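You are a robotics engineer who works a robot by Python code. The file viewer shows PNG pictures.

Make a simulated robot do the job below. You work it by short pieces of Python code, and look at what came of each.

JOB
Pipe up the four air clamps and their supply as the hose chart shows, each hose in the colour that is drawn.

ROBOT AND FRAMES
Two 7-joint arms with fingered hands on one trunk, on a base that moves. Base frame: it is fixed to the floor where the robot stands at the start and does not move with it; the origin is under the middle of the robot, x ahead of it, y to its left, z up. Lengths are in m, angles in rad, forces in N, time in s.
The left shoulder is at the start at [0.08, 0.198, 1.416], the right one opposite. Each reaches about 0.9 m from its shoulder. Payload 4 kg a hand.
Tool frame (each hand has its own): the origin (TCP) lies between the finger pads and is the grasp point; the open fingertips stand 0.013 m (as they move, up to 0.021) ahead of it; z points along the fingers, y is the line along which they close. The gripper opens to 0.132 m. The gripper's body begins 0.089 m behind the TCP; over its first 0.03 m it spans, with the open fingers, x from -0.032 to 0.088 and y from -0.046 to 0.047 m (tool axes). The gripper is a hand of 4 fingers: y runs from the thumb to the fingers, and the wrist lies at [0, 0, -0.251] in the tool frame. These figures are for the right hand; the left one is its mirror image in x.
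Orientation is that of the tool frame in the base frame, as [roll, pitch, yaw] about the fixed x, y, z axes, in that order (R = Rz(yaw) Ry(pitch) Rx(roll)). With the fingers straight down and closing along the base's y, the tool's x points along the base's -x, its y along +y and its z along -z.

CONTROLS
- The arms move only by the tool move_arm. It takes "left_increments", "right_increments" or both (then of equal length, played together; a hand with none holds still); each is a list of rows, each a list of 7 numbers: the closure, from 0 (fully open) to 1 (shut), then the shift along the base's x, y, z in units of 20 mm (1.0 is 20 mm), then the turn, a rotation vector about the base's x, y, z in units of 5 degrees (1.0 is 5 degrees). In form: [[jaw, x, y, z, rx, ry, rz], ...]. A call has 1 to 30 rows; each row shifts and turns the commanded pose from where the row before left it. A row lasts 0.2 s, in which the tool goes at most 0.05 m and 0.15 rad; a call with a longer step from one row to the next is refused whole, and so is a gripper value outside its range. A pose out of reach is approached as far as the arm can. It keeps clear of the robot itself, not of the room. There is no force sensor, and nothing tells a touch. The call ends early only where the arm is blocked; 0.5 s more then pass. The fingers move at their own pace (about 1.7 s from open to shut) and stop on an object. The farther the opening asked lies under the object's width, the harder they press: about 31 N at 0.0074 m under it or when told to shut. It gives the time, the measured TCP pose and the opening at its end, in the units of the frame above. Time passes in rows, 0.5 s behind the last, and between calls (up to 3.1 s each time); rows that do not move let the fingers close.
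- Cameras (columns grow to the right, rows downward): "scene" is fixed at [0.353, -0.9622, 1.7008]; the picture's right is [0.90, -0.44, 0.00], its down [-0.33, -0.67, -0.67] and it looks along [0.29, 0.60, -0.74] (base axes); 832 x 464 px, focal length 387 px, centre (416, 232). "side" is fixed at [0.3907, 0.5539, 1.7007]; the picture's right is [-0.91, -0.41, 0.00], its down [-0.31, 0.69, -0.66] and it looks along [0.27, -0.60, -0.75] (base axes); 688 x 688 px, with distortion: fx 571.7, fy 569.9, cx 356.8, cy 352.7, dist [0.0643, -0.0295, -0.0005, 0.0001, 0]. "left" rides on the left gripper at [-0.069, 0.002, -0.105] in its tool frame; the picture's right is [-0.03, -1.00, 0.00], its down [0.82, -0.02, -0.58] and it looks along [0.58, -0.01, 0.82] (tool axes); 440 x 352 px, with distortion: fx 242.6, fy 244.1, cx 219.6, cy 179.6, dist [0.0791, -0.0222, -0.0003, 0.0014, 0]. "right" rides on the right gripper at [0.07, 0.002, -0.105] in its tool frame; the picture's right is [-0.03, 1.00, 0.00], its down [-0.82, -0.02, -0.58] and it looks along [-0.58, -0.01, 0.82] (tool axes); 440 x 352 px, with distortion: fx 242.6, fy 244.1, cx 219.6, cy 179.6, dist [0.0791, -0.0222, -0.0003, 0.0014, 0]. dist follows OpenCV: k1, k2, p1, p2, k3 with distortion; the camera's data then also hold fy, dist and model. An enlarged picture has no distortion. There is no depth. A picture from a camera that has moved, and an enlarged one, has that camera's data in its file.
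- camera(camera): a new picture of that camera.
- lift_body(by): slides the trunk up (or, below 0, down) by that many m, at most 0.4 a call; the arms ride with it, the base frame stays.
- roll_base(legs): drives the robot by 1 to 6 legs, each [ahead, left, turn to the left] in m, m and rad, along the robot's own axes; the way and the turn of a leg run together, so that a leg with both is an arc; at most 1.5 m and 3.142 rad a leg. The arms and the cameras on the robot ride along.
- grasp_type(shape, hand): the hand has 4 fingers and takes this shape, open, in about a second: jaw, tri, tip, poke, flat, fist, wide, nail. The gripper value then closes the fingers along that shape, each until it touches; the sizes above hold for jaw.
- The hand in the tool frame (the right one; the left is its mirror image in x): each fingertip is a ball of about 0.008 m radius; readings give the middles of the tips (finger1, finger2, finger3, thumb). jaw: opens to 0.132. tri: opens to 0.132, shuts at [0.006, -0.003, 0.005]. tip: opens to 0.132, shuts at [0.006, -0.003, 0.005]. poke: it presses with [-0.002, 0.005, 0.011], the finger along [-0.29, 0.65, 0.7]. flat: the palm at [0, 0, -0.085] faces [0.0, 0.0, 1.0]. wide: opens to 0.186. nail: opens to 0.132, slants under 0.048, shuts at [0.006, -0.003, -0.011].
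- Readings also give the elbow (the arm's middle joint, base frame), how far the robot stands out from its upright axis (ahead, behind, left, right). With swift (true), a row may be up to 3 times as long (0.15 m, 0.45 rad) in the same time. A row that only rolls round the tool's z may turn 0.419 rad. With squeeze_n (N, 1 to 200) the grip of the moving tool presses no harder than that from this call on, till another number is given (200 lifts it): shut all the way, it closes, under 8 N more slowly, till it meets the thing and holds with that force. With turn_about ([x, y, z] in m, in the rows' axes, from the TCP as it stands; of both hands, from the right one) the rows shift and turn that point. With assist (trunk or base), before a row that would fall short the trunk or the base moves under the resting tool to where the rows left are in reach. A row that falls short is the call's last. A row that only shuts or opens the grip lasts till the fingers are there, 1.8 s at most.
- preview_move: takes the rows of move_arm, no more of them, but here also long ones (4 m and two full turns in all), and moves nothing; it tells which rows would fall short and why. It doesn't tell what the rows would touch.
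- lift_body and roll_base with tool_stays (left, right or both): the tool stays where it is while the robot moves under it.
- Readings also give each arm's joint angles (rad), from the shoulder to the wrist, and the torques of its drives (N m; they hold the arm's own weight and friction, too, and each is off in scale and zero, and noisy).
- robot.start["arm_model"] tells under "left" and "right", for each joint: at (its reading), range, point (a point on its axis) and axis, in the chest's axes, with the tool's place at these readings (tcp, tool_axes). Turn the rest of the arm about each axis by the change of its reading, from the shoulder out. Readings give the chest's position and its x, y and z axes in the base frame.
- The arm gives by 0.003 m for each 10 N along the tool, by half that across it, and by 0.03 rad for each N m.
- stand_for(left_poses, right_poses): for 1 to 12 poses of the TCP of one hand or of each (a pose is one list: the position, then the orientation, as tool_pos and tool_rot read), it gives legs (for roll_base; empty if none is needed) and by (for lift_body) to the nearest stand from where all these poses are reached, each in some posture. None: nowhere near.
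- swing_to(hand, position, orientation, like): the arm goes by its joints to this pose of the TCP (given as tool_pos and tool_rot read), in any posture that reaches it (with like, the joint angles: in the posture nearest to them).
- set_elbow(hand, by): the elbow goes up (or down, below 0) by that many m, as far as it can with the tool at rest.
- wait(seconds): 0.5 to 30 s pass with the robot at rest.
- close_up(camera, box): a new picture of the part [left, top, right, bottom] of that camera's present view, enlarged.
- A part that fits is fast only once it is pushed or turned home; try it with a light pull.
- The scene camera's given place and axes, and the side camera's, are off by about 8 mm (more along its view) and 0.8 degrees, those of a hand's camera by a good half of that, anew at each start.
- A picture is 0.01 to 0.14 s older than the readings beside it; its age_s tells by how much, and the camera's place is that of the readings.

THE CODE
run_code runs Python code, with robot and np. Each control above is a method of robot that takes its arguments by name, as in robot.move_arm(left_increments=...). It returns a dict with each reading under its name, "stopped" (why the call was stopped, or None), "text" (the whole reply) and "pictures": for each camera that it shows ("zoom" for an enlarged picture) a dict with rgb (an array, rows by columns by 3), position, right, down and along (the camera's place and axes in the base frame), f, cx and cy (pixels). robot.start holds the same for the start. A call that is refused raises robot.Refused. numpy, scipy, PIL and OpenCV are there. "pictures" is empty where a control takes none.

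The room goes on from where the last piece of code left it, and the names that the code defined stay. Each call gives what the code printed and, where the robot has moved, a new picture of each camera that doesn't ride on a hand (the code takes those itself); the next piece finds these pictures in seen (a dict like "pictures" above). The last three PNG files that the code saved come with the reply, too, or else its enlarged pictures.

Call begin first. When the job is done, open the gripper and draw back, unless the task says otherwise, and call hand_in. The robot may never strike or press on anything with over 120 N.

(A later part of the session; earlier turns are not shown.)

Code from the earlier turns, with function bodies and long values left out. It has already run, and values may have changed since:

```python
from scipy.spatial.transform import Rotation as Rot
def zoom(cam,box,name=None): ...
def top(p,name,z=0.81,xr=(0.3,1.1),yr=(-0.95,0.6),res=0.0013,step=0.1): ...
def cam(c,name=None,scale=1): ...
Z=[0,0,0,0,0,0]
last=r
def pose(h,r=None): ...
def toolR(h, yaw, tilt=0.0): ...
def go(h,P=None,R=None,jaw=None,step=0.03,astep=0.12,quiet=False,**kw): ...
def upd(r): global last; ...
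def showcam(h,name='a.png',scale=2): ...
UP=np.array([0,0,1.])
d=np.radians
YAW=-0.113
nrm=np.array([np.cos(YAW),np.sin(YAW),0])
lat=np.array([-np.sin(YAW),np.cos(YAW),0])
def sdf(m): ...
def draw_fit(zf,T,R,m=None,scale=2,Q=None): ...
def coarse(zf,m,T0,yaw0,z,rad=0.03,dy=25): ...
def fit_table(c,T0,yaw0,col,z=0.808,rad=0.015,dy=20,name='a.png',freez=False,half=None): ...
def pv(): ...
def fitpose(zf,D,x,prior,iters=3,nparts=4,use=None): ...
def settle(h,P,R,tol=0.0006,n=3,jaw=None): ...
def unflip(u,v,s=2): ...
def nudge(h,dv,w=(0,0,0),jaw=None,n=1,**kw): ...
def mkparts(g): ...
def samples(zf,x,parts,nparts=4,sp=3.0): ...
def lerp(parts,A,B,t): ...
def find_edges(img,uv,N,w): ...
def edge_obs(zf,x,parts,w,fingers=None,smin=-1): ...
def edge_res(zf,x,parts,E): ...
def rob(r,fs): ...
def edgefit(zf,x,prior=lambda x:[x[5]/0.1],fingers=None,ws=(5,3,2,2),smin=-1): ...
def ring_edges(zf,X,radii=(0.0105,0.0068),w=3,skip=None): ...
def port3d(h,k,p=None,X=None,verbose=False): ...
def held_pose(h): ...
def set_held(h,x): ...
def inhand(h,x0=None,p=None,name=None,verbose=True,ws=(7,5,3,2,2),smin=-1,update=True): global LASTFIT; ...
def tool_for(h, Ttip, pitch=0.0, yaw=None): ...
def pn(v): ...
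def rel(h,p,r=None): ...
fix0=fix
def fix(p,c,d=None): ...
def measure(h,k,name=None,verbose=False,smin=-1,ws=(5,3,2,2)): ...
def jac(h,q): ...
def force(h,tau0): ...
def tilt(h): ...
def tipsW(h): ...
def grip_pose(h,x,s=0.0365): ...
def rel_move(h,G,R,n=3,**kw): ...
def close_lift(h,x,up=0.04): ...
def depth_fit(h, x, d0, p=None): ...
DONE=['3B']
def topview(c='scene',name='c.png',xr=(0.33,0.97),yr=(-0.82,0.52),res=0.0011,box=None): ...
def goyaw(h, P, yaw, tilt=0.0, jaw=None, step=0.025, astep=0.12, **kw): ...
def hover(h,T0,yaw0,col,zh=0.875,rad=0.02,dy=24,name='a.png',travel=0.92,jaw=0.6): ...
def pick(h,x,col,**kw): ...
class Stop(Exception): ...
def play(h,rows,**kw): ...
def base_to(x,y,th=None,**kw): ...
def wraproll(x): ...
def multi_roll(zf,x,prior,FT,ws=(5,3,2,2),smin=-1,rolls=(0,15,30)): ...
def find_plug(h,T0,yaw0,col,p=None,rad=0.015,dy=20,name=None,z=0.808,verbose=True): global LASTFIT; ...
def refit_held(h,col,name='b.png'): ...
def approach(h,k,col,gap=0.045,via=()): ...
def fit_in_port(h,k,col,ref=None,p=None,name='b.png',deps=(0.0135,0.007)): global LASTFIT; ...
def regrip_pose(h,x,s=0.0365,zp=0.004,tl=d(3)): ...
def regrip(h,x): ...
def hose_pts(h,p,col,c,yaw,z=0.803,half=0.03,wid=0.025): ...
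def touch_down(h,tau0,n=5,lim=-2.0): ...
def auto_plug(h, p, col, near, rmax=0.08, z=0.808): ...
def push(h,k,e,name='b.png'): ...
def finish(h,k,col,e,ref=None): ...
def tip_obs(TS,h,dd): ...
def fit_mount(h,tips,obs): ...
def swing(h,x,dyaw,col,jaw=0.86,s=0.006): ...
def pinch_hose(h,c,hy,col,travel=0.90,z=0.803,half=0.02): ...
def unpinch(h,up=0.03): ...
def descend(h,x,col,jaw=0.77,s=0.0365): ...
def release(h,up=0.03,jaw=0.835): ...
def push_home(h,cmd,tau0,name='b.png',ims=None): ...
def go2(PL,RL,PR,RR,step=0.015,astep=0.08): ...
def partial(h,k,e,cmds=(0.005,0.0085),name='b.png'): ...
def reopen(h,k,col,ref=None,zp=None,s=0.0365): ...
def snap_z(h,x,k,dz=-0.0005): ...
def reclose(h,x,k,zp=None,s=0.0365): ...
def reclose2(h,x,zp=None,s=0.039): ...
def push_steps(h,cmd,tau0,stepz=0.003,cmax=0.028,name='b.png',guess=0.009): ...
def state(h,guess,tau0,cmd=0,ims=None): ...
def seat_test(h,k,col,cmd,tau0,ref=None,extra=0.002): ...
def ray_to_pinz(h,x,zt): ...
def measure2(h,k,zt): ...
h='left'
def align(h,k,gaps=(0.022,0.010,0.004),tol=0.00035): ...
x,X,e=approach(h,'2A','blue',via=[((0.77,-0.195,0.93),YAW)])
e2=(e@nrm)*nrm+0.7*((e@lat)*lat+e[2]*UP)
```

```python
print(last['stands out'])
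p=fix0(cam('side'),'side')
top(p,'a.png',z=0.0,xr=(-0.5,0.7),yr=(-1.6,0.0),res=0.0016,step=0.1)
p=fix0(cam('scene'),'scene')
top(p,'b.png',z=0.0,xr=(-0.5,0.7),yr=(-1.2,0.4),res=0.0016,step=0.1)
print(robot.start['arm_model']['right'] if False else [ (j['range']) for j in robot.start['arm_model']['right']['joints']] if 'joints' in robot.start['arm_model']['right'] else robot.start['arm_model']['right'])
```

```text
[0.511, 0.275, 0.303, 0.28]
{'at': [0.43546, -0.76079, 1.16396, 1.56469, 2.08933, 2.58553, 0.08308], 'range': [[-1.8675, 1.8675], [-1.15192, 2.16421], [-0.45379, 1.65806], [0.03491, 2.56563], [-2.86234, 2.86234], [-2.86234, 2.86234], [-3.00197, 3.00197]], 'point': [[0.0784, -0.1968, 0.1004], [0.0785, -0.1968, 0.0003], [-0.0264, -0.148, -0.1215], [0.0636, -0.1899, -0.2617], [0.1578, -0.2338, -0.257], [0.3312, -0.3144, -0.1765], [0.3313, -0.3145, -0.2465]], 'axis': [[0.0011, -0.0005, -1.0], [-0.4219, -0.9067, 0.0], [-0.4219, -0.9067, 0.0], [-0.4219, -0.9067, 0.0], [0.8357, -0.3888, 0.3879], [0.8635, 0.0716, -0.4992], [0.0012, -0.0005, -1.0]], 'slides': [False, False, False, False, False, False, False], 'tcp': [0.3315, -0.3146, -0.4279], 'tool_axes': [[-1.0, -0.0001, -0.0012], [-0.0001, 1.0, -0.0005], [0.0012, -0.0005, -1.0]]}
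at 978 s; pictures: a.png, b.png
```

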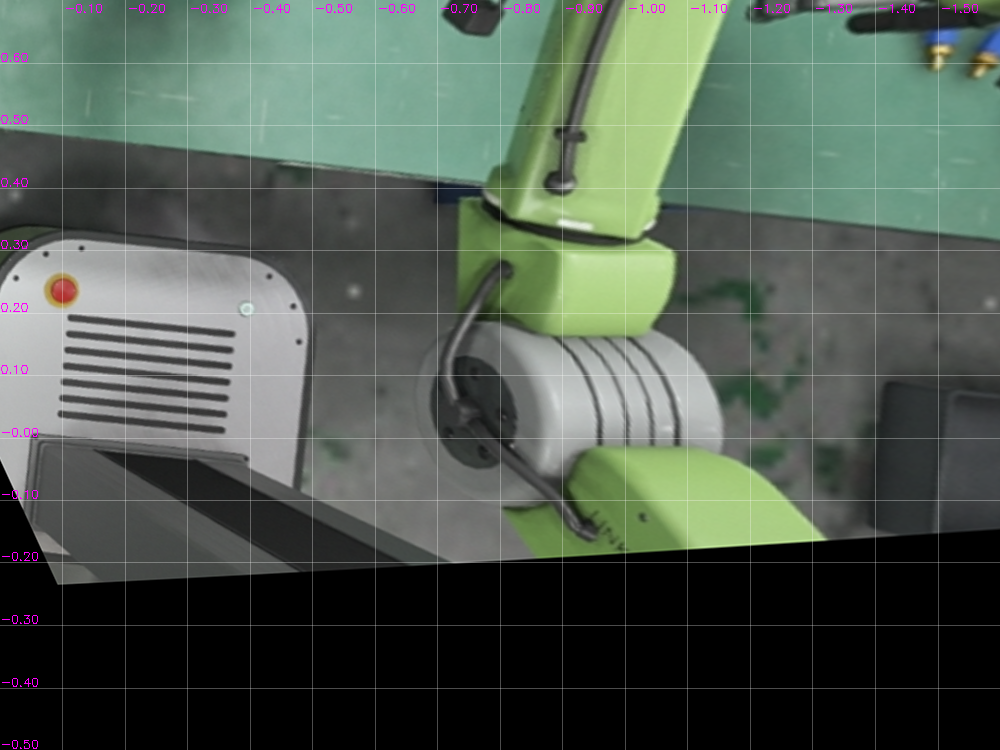

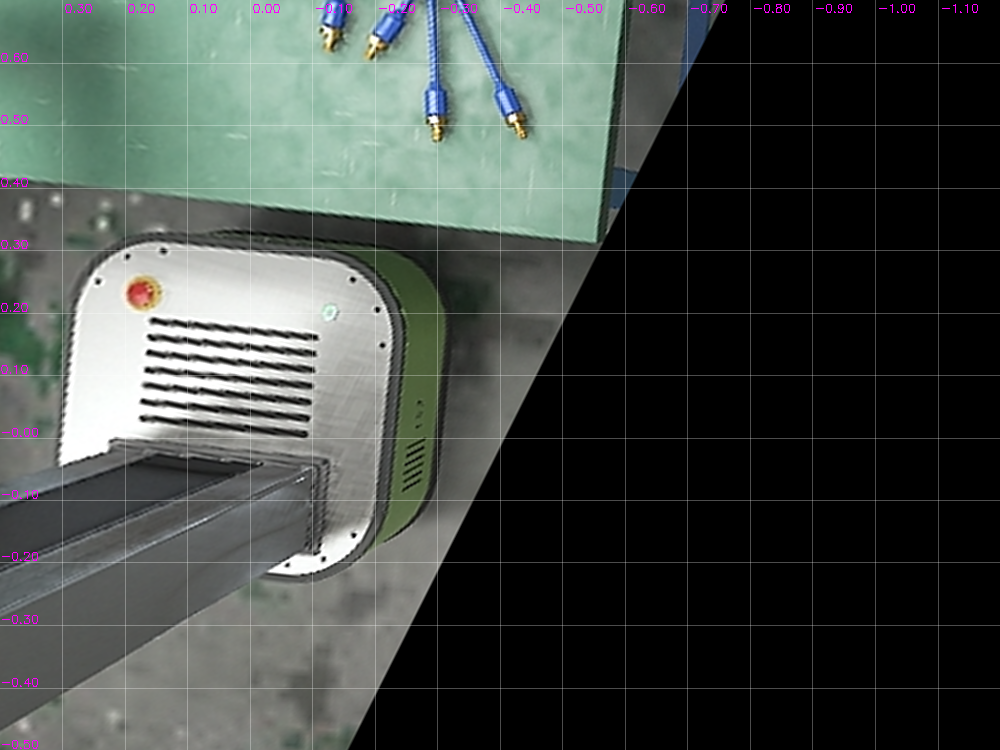

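```python
base_to(0.03,-0.12)
base_to(0.03,-0.47)
h='right'
x=hover(h,(0.42,-0.684),d(200),'blue',travel=0.93)
print(last['right_elbow'],last['right_joint angles'])
```

```text
base [0.0324, -0.1248, -0.104] L [0.5011, 0.0644, 0.9614] R [0.4585, -0.266, 0.9637]
base [0.0273, -0.4682, -0.103] L [0.5041, -0.283, 0.9584] R [0.4621, -0.6129, 0.9622]
right at [ 0.4759 -0.6622  0.9301] err [-0.4816  1.2788  0.1   ] rot err [ 0.1848  0.4321 -0.3485] q [-0.126, -0.326, 1.009, 1.059, 2.381, 2.178, -2.655]
plug tip [ 0.4178 -0.6902  0.8062] ypr [204.3  -1.    1. ] med 0.14 n 206
[0.1666, -0.6693, 1.1518] [-0.122, -0.269, 0.848, 1.037, 2.499, 1.965, -2.55]
at 991 s; pictures: scene, side, a.png, b.png
```

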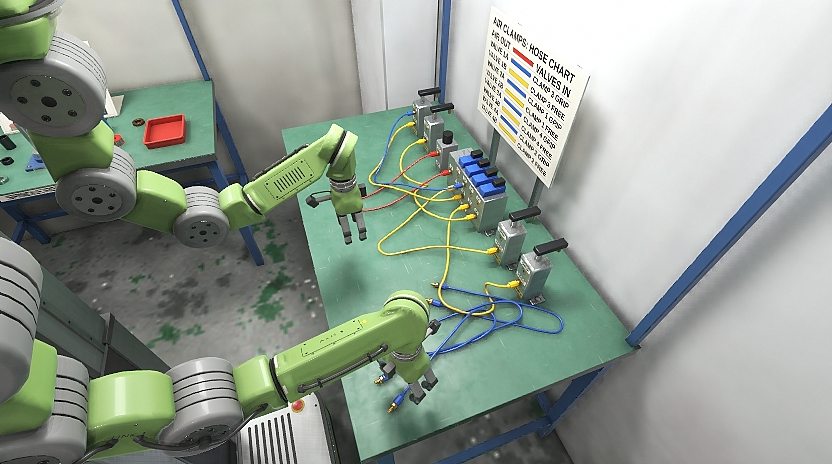

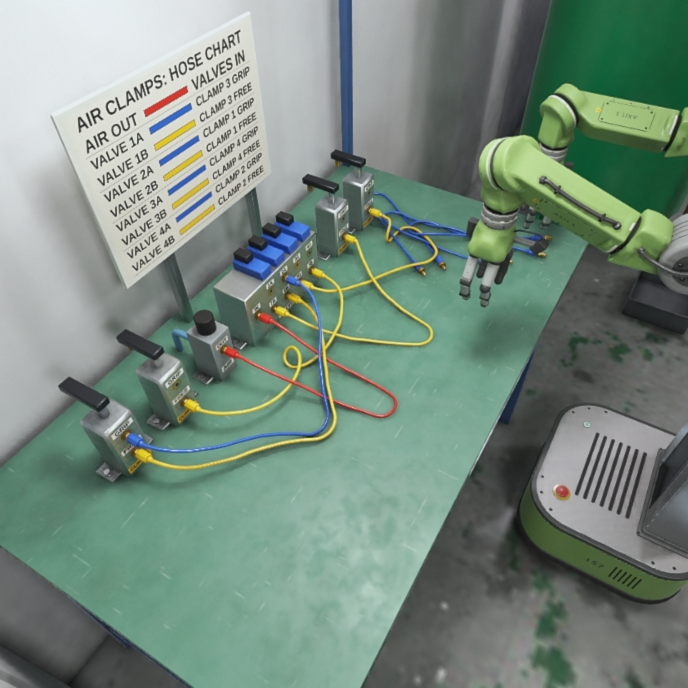

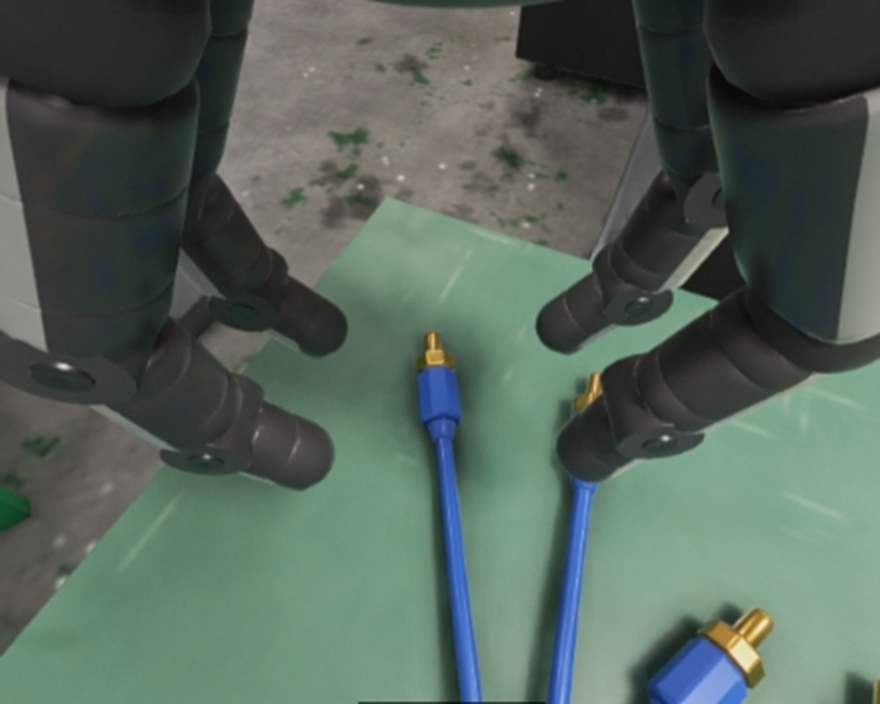

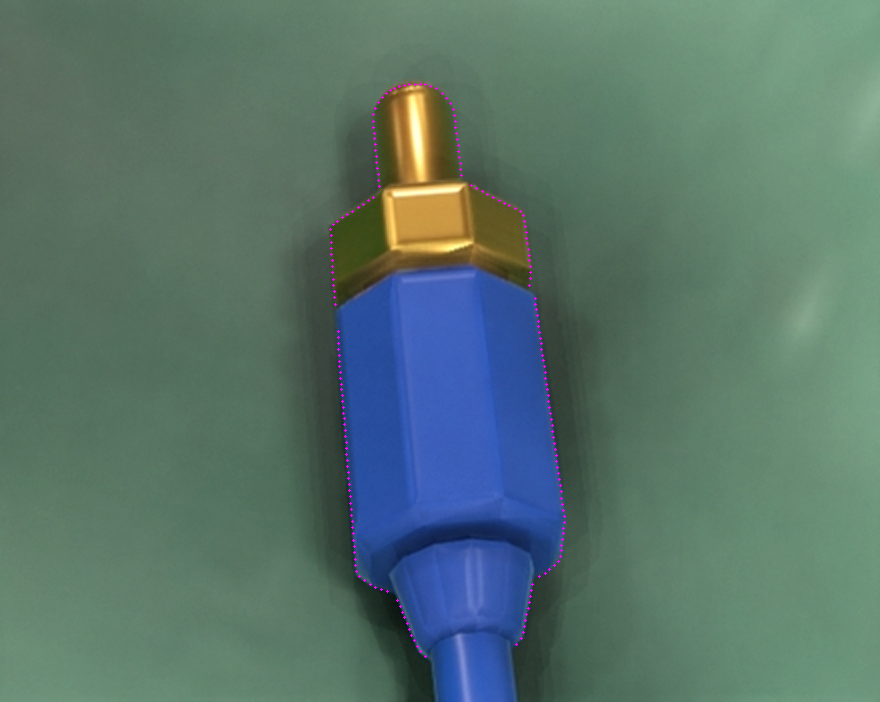

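```python
x=pick(h,x,'blue')
go(h,np.r_[pose(h)[0][:2],0.885],None,step=0.012,quiet=True)
goyaw(h,np.array([0.46,-0.55,0.89]),d(175),step=0.012,astep=0.06)
base_to(0.03,-0.27,tool_stays='right')
goyaw(h,np.array([0.49,-0.42,0.89]),d(145),step=0.012,astep=0.06)
topview('scene','a.png',(0.33,0.95),(-0.80,-0.25),0.0006,(360,230,600,430))
```

```text
plug tip [ 0.4195 -0.6883  0.8068] ypr [204.3  -1.2   0.1] med 0.13 n 202
touch [-0.3  0.2 -2. ] [ 0.468  -0.6654  0.8144]
plug ypr [204.3  -0.8  -0.1] in tool tip [-53.9   0.1   7.4] pinch s 35.9 y 0.1 z 6.8 relpitch -1.0 med 0.09 n 212
tips [[0.0185, 0.0066, 0.0009], [-0.0181, 0.013, 0.0028], [-0.0181, -0.0122, 0.0025], [0.0189, -0.0094, 0.0024]]
plug ypr [-155.6   -2.     1.1] in tool tip [-52.9   0.1   6.5] pinch s 34.9 y 0.2 z 5.1 relpitch -2.3 med 0.12 n 133
right at [ 0.4601 -0.551   0.8901] err [ 0.1 -1.   0.1] rot err [ 0.0664 -0.2932  0.1874] q [-0.421, -0.239, 0.799, 1.114, 2.452, 2.049, -1.859]
base [0.0306, -0.2702, -0.099] L [0.5065, -0.0857, 0.9588] R [0.4603, -0.5527, 0.8904]
right at [ 0.4914 -0.4175  0.8927] err [1.4 2.5 2.7] rot err [-0.2344  0.0241  0.0494] q [-0.25, -0.171, 0.745, 1.108, 2.435, 2.073, -1.515]
at 1012 s; pictures: scene, side, b.png, a.png
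```

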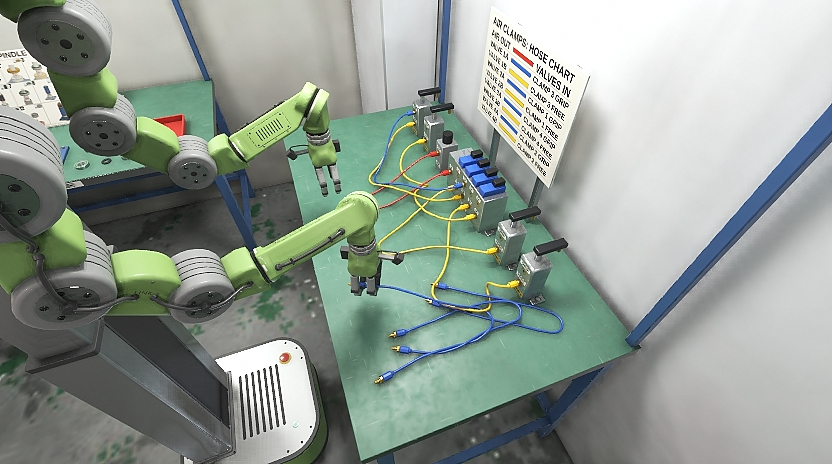

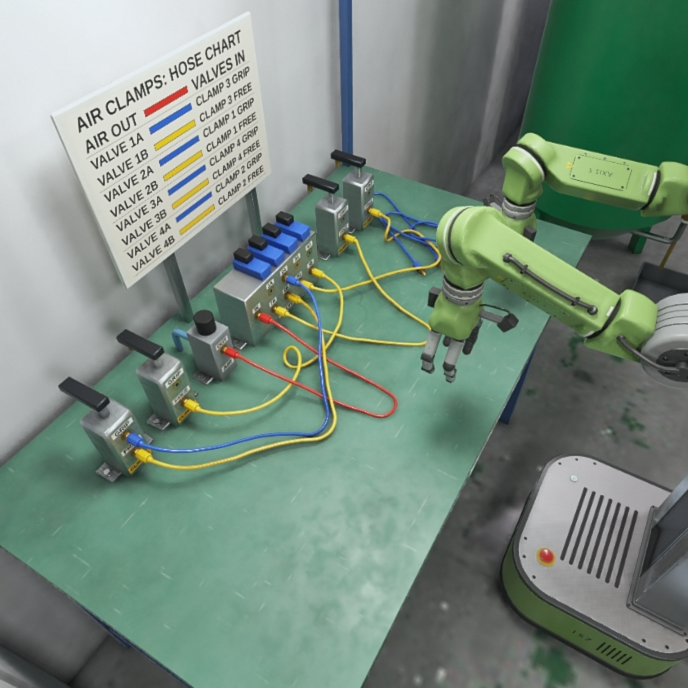

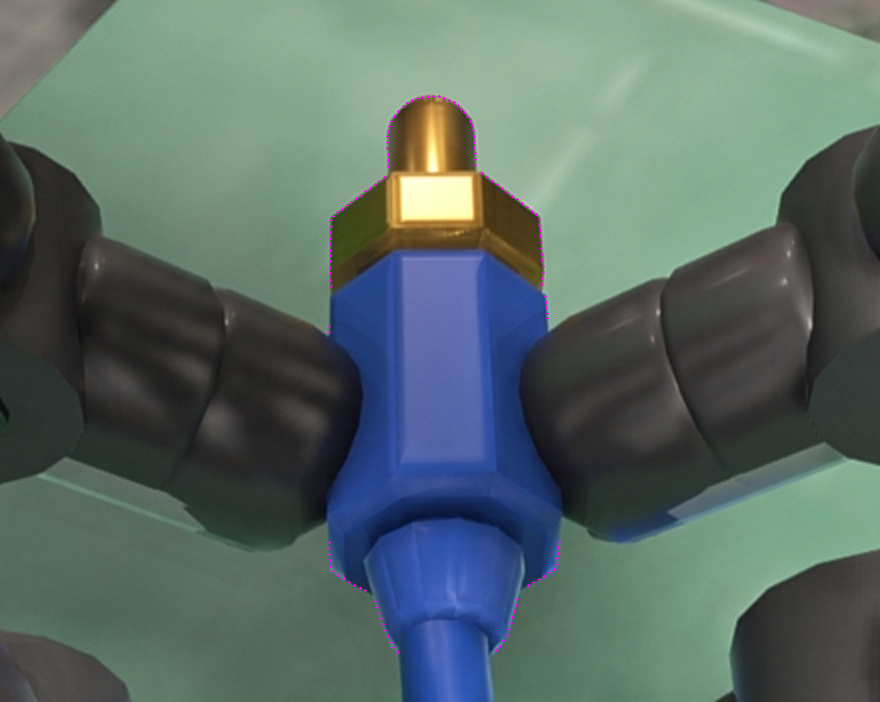

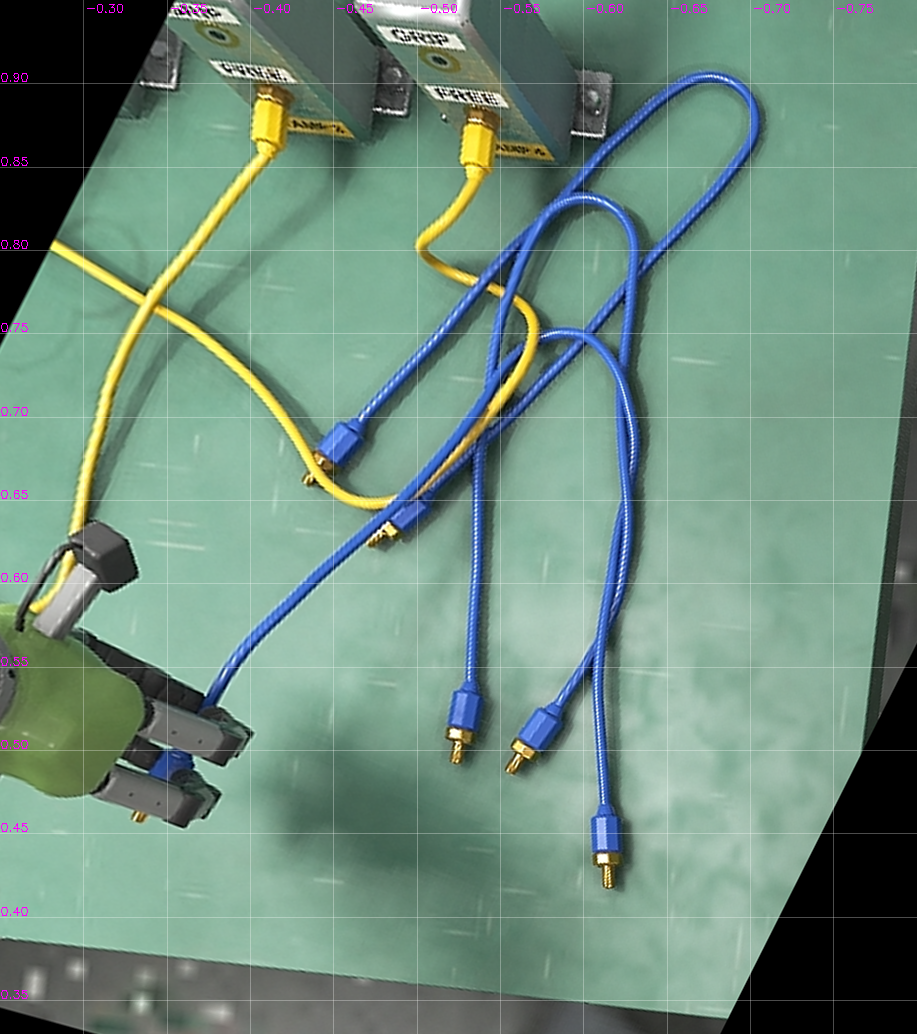

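```python
def pull_to(h,P,yaw,n=3,lim=5.0):
    P0,R0=pose(h);sg=-1 if h=='right' else 1;fw=sg*R0[:,0];y0=np.arctan2(fw[1],fw[0]);dy=(yaw-y0+np.pi)%(2*np.pi)-np.pi
    for i in range(1,n+1):
        goyaw(h,P0+(np.array(P)-P0)*i/n,y0+dy*i/n,step=0.008,astep=0.05,quiet=True)
        F=force(h,TAU[0]) if TAU[0] is not None else np.zeros(3)
        print(np.round(pose(h)[0],3),'F',np.round(F,1))
TAU=[np.array(last['right_joint torques'])]
pull_to(h,(0.50,-0.27,0.89),d(125))
topview('scene','a.png',(0.33,0.95),(-0.80,-0.15),0.0007,(350,215,600,430))
```

```text
[ 0.493 -0.37   0.892] F [ 1.1  0.7 -1.1]
[ 0.495 -0.319  0.89 ] F [ 0.9  0.7 -0.1]
[ 0.501 -0.27   0.89 ] F [ 0.3 -0.   1.8]
at 1017 s; pictures: scene, side, a.png
```

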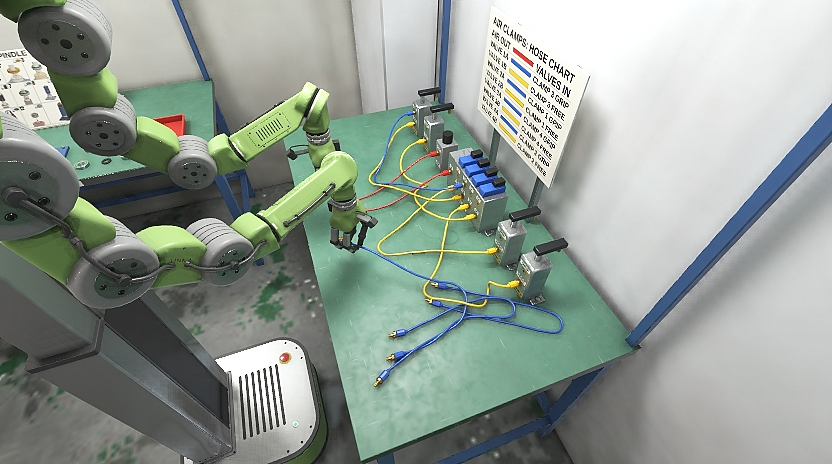

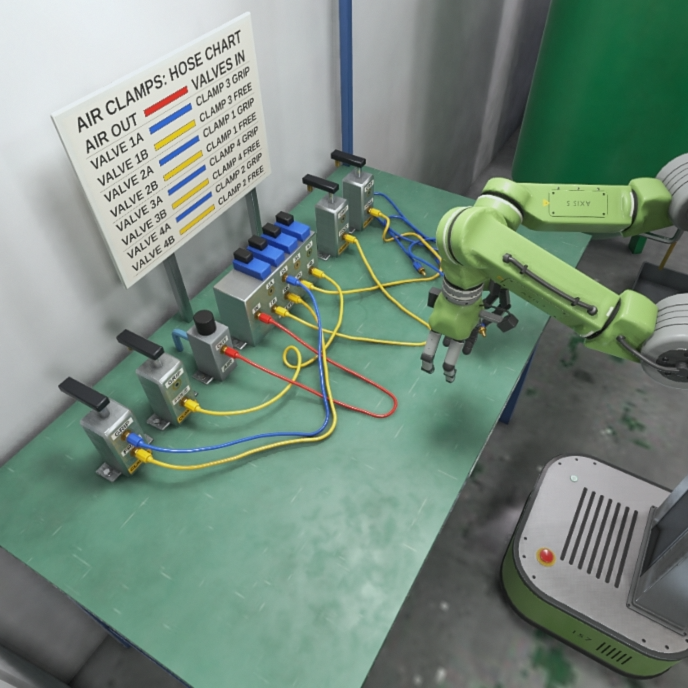

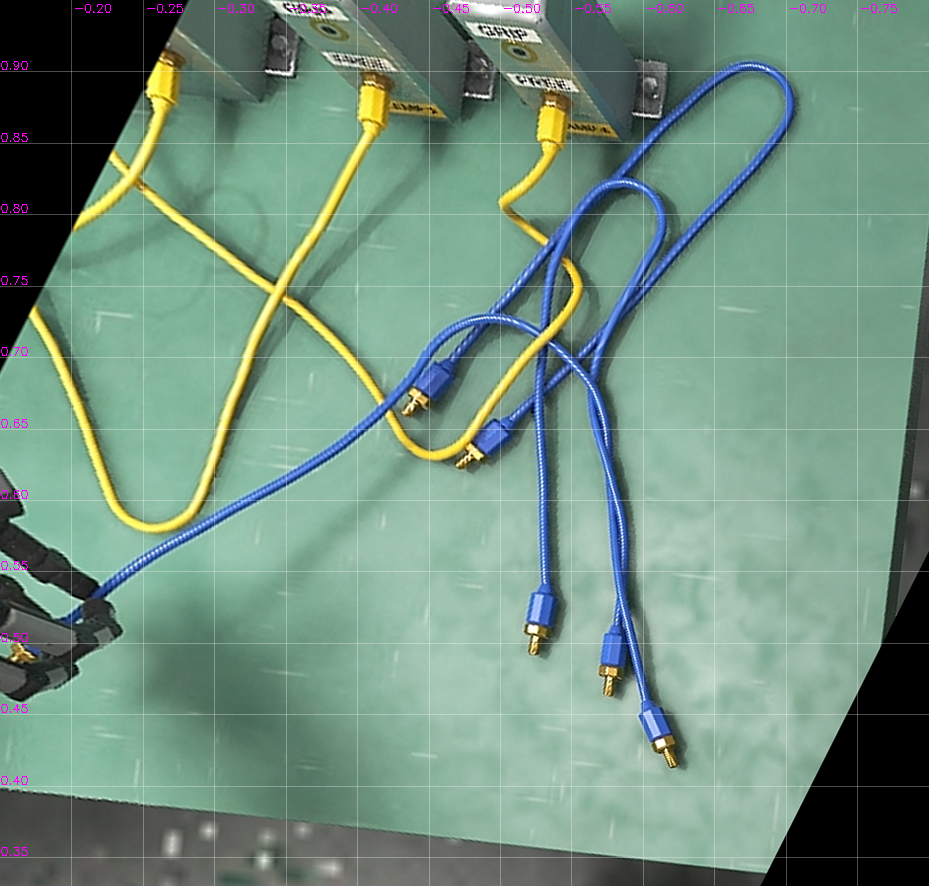

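```python
base_to(0.06,-0.02,tool_stays='right')
TAU=[np.array(last['right_joint torques'])]
pull_to(h,(0.51,-0.08,0.895),d(115),n=4)
topview('scene','a.png',(0.33,0.95),(-0.80,-0.15),0.0007,(350,215,600,430))
```

```text
base [0.0617, -0.0174, -0.102] L [0.538, 0.1686, 0.9592] R [0.503, -0.2668, 0.8903]
[ 0.503 -0.22   0.893] F [0.  0.4 0. ]
[ 0.507 -0.174  0.892] F [-0.3  0.2  0.4]
[ 0.51  -0.125  0.895] F [ 0.5  0.9 -0.8]
[ 0.509 -0.082  0.895] F [ 0.8  1.3 -0.1]
at 1030 s; pictures: scene, side, a.png
```

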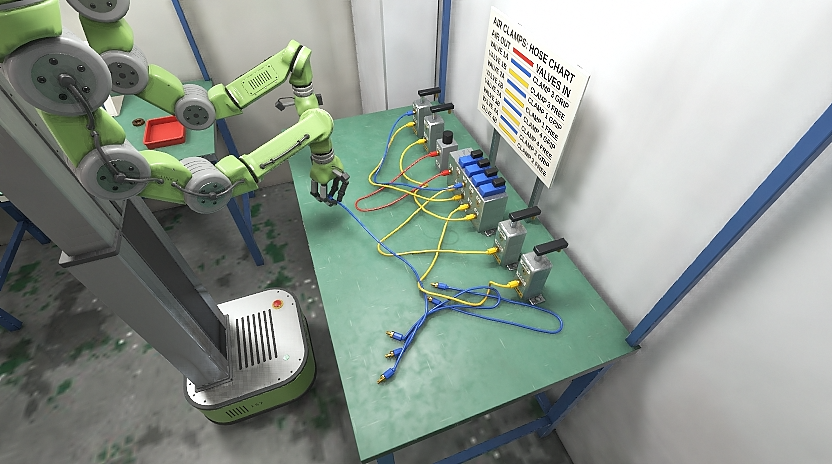

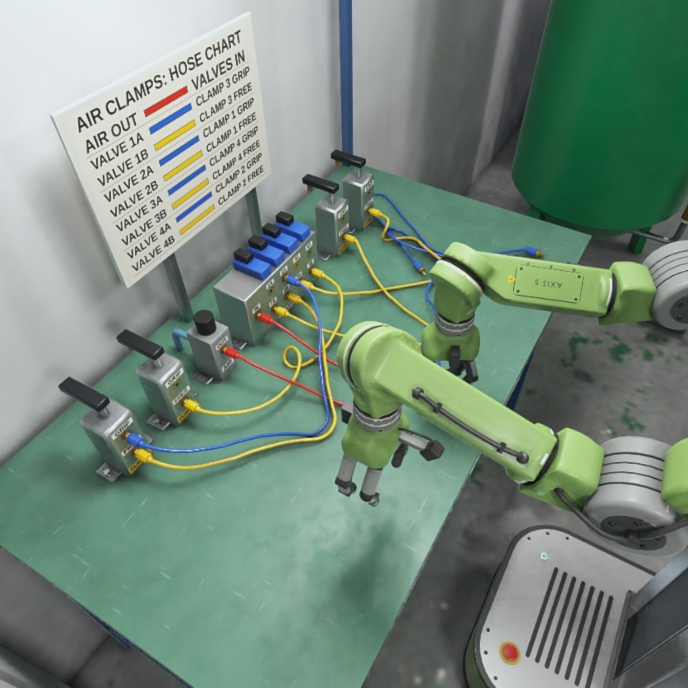

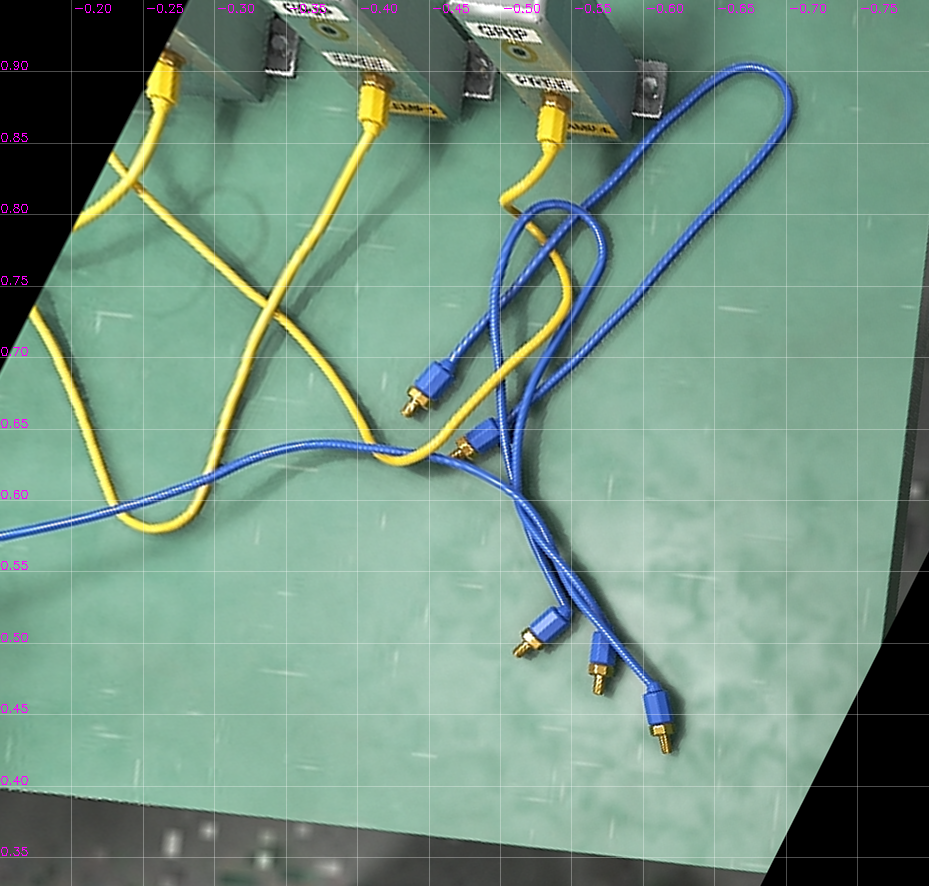

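```python
zoom('scene',(365,275,465,390),'b.png')
base_to(0.12,0.12,tool_stays='right')
TAU=[np.array(last['right_joint torques'])]
pull_to(h,(0.53,0.08,0.895),d(105),n=4)
topview('scene','a.png',(0.33,0.95),(-0.80,-0.15),0.0007,(350,215,600,430))
```

```text
base [0.125, 0.1203, -0.106] L [0.595, 0.3065, 0.959] R [0.51, -0.0793, 0.8948]
[ 0.514 -0.042  0.898] F [ 0.5  0.3 -1.1]
[0.519 0.001 0.895] F [ 1.3  0.6 -1.4]
[0.525 0.04  0.895] F [ 0.8  0.5 -0.7]
[0.529 0.08  0.895] F [1.2 1.  0.1]
at 1039 s; pictures: scene, side, b.png, a.png
```

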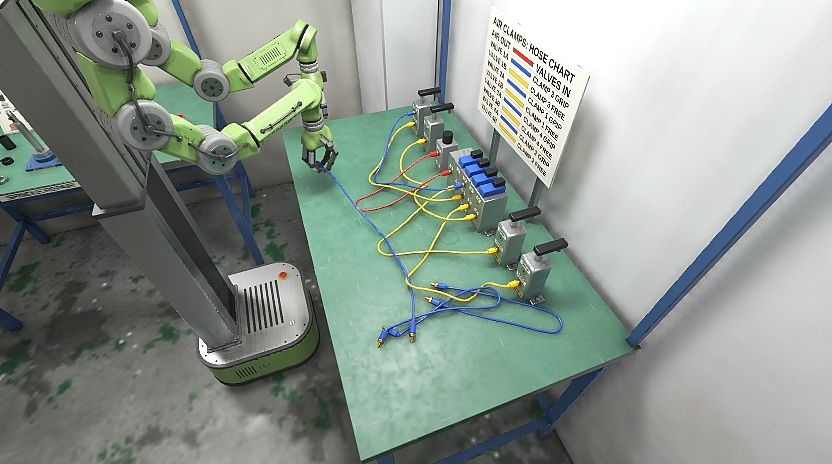

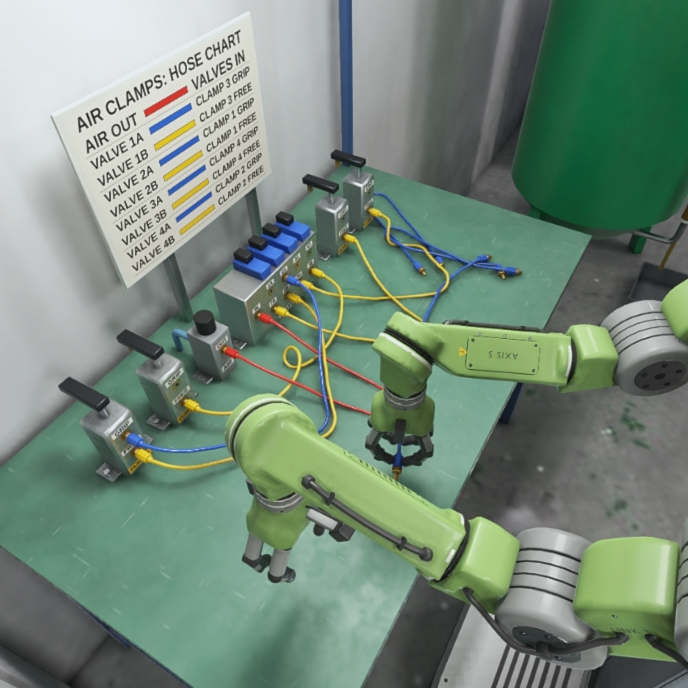

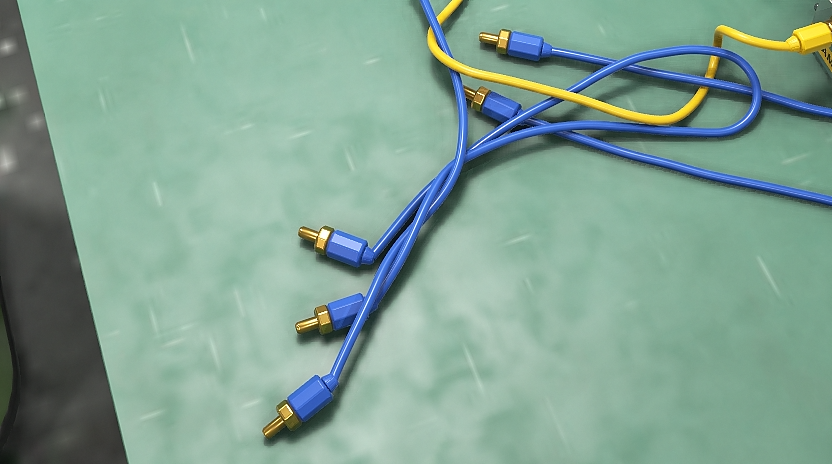

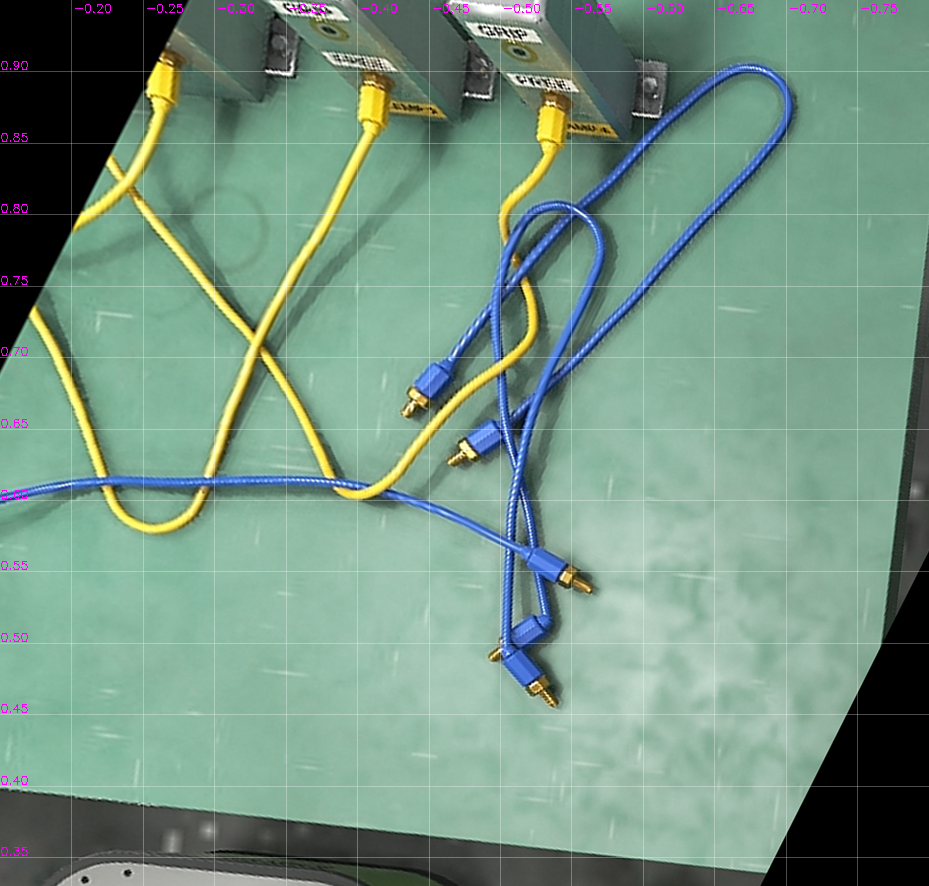

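```python
go('left',np.array([0.62,0.54,0.96]),toolR('left',d(10)),quiet=True)
TAU=[np.array(last['right_joint torques'])]
pull_to(h,(0.54,0.21,0.895),d(100),n=4)
topview('scene','a.png',(0.33,0.95),(-0.80,-0.15),0.0007,(350,215,600,430))
```

```text
[0.532 0.112 0.893] F [ 0.7  0.9 -1.1]
[0.536 0.146 0.896] F [ 0.8  0.8 -0.1]
[0.538 0.178 0.895] F [0.5 0.4 1. ]
[0.539 0.21  0.893] F [1.  0.8 0.9]
at 1048 s; pictures: scene, side, a.png
```

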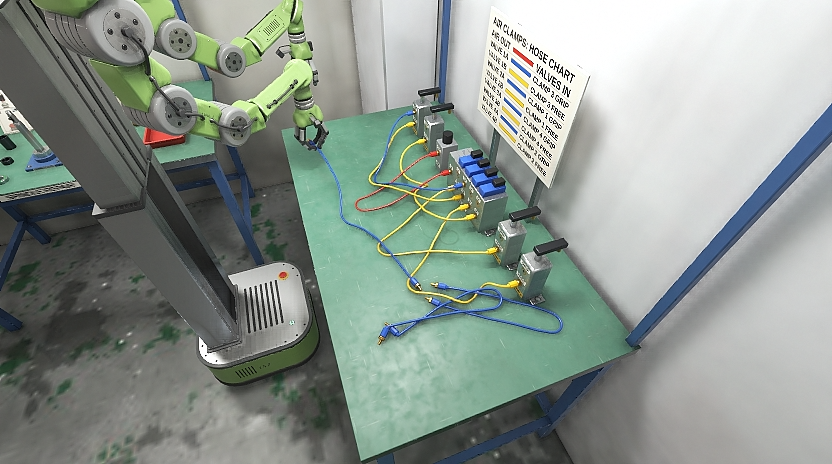

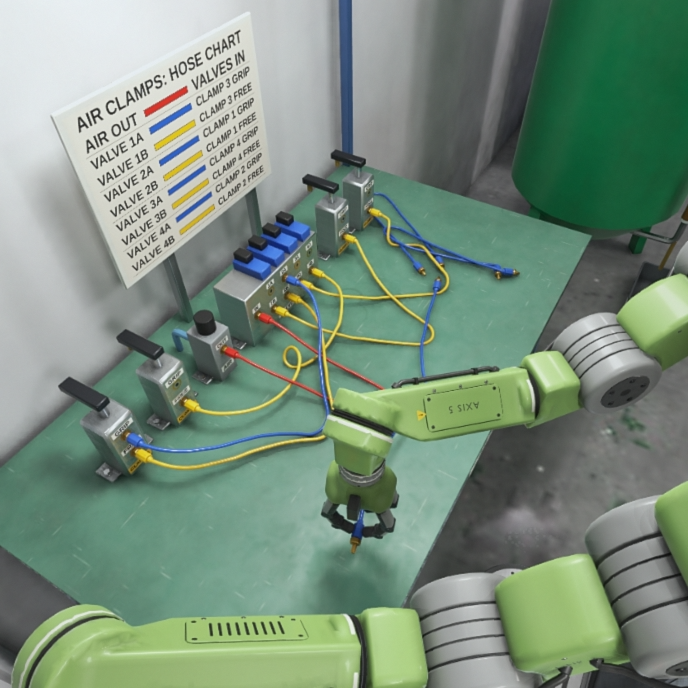

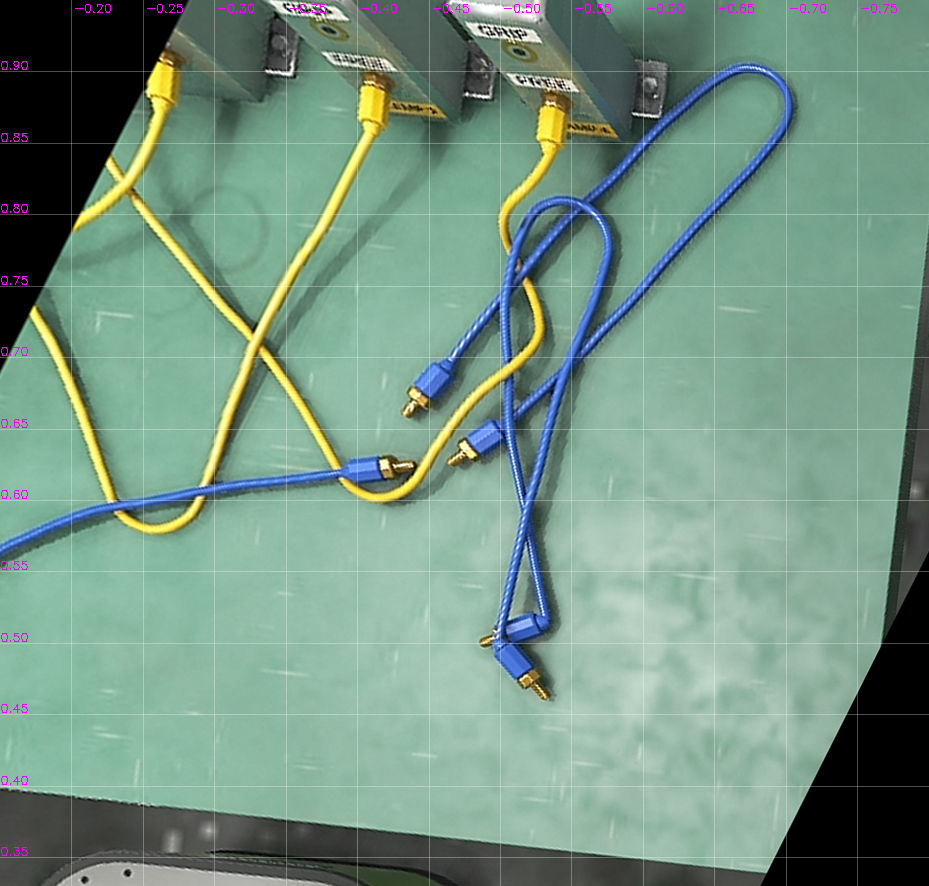

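```python
def put_down(h,up=0.05):
    Pt,Rt=pose(h);go(h,np.r_[Pt[:2],0.83],None,step=0.012,quiet=True);upd(robot.wait(seconds=0.5))
    tau0=np.array(last[h+'_joint torques'])
    rel_move(h,np.r_[pose(h)[0][:2],0.8155],pose(h)[1],n=4);upd(robot.wait(seconds=0.5));print('F',force(h,tau0))
    x=held_pose(h)
    play(h,[[0.93]+Z]*2+[[0.88]+Z]*2+[[0.78]+Z]*2);nudge(h,up*UP,n=5);upd(robot.wait(seconds=0.5))
    return x
x=put_down('right');x=find_plug('right',x[:2],x[3],'blue',rad=0.02,dy=24,name='b.png');showcam('right')
xP1=x.copy()
go('right',np.r_[pose('right')[0][:2],0.93],None,jaw=0.6,quiet=True)
goyaw('right',np.array([0.58,-0.15,0.94]),d(20))
```

```text
F [ 0.0052  0.0796 -0.0568]
plug tip [0.5291 0.2597 0.8072] ypr [102.3  -0.8   1. ] med 0.16 n 208
right at [ 0.58   -0.1515  0.9409] err [ 0.  -1.5  0.9] rot err [-0.0319 -0.0116 -0.1417] q [0.065, -0.098, 0.635, 1.321, 2.26, 2.361, 0.175]
at 1063 s; pictures: scene, side, b.png, a.png
```

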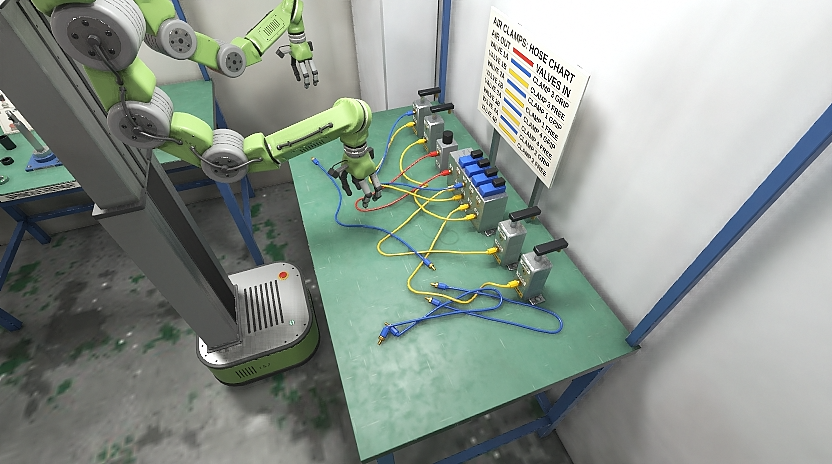

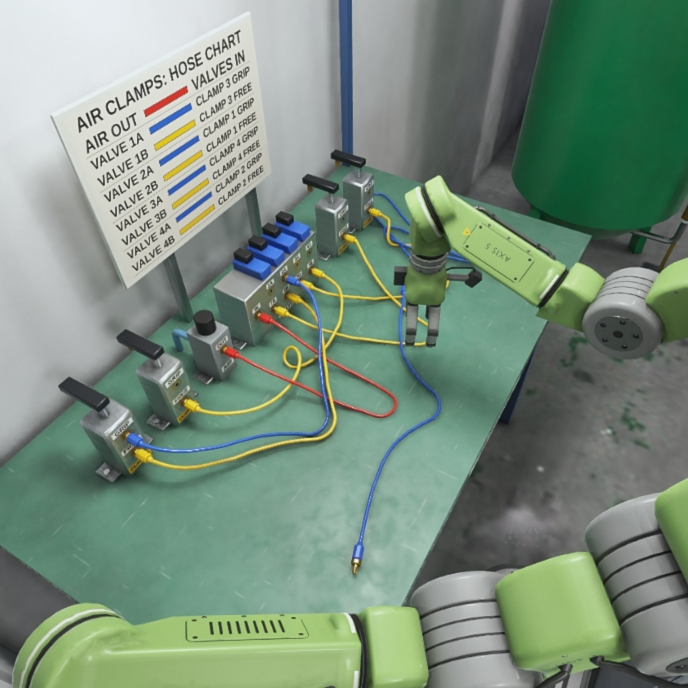

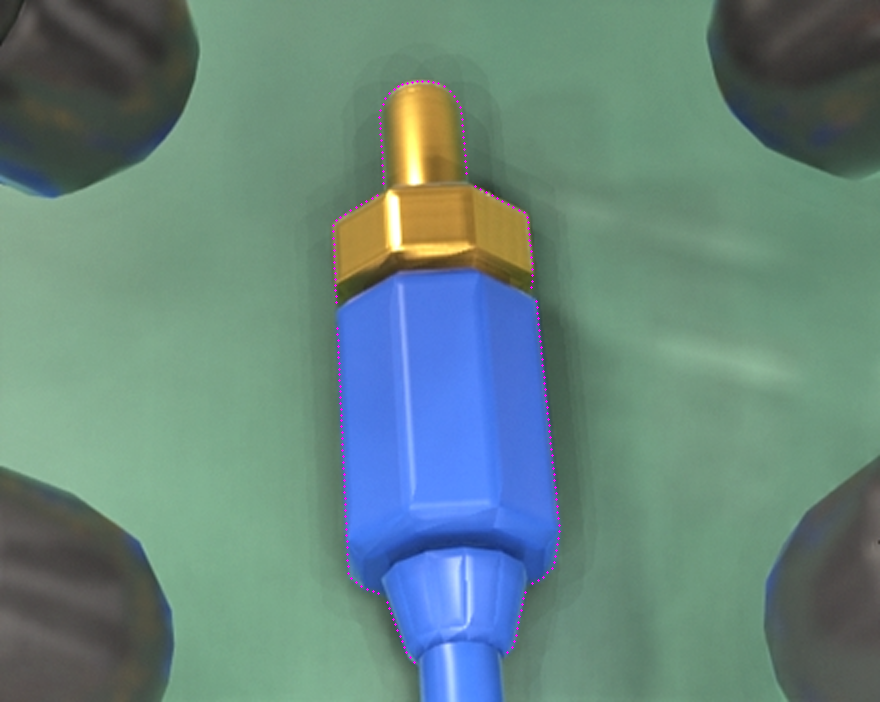

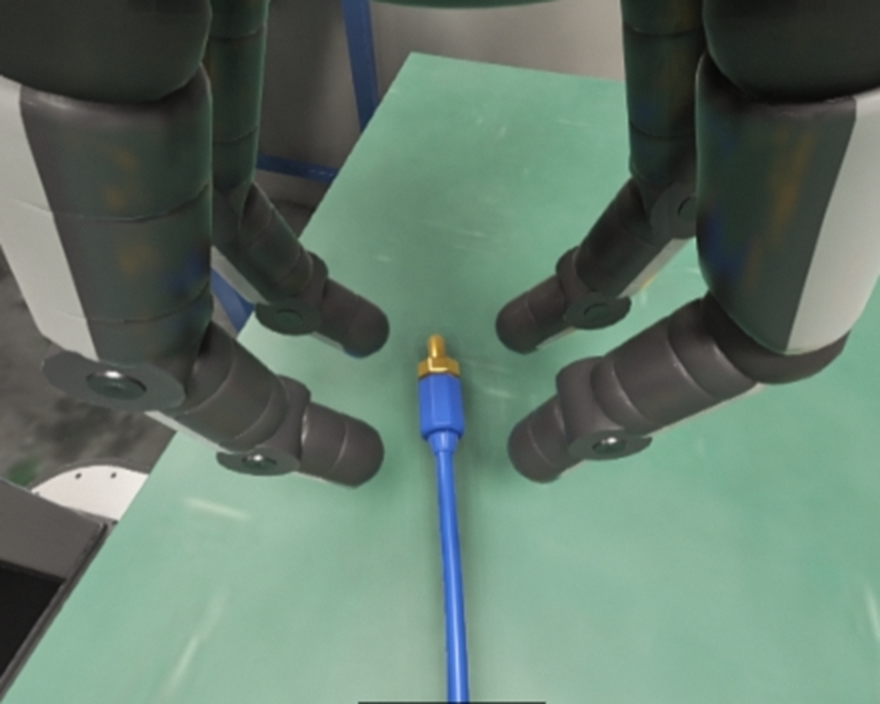

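```python
go('left',np.array([0.60,0.40,0.95]),toolR('left',d(40)),quiet=True)
topview('scene','a.png',(0.33,0.95),(-0.70,0.30),0.001,(300,140,560,400))
base_to(0.09,-0.05)
h='left'
x=hover(h,xP1[:2],xP1[3],'blue',travel=0.93,name='c.png');print(last['left_joint angles'])
```

```text
base [0.0882, -0.0483, -0.102] L [0.5667, 0.2362, 0.9488] R [0.5471, -0.3172, 0.9385]
left at [0.5396 0.1964 0.9351] err [-2.23   -4.6986  5.1   ] rot err [ 0.2124  0.3736 -0.1494] q [0.262, -0.087, 0.323, 1.702, 2.131, 2.527, 2.185]
plug tip [0.5276 0.2619 0.806 ] ypr [102.4  -0.8   0.2] med 0.13 n 203
[0.283, -0.026, 0.159, 1.635, 2.368, 2.203, 2.402]
at 1070 s; pictures: scene, side, a.png, c.png, b.png
```

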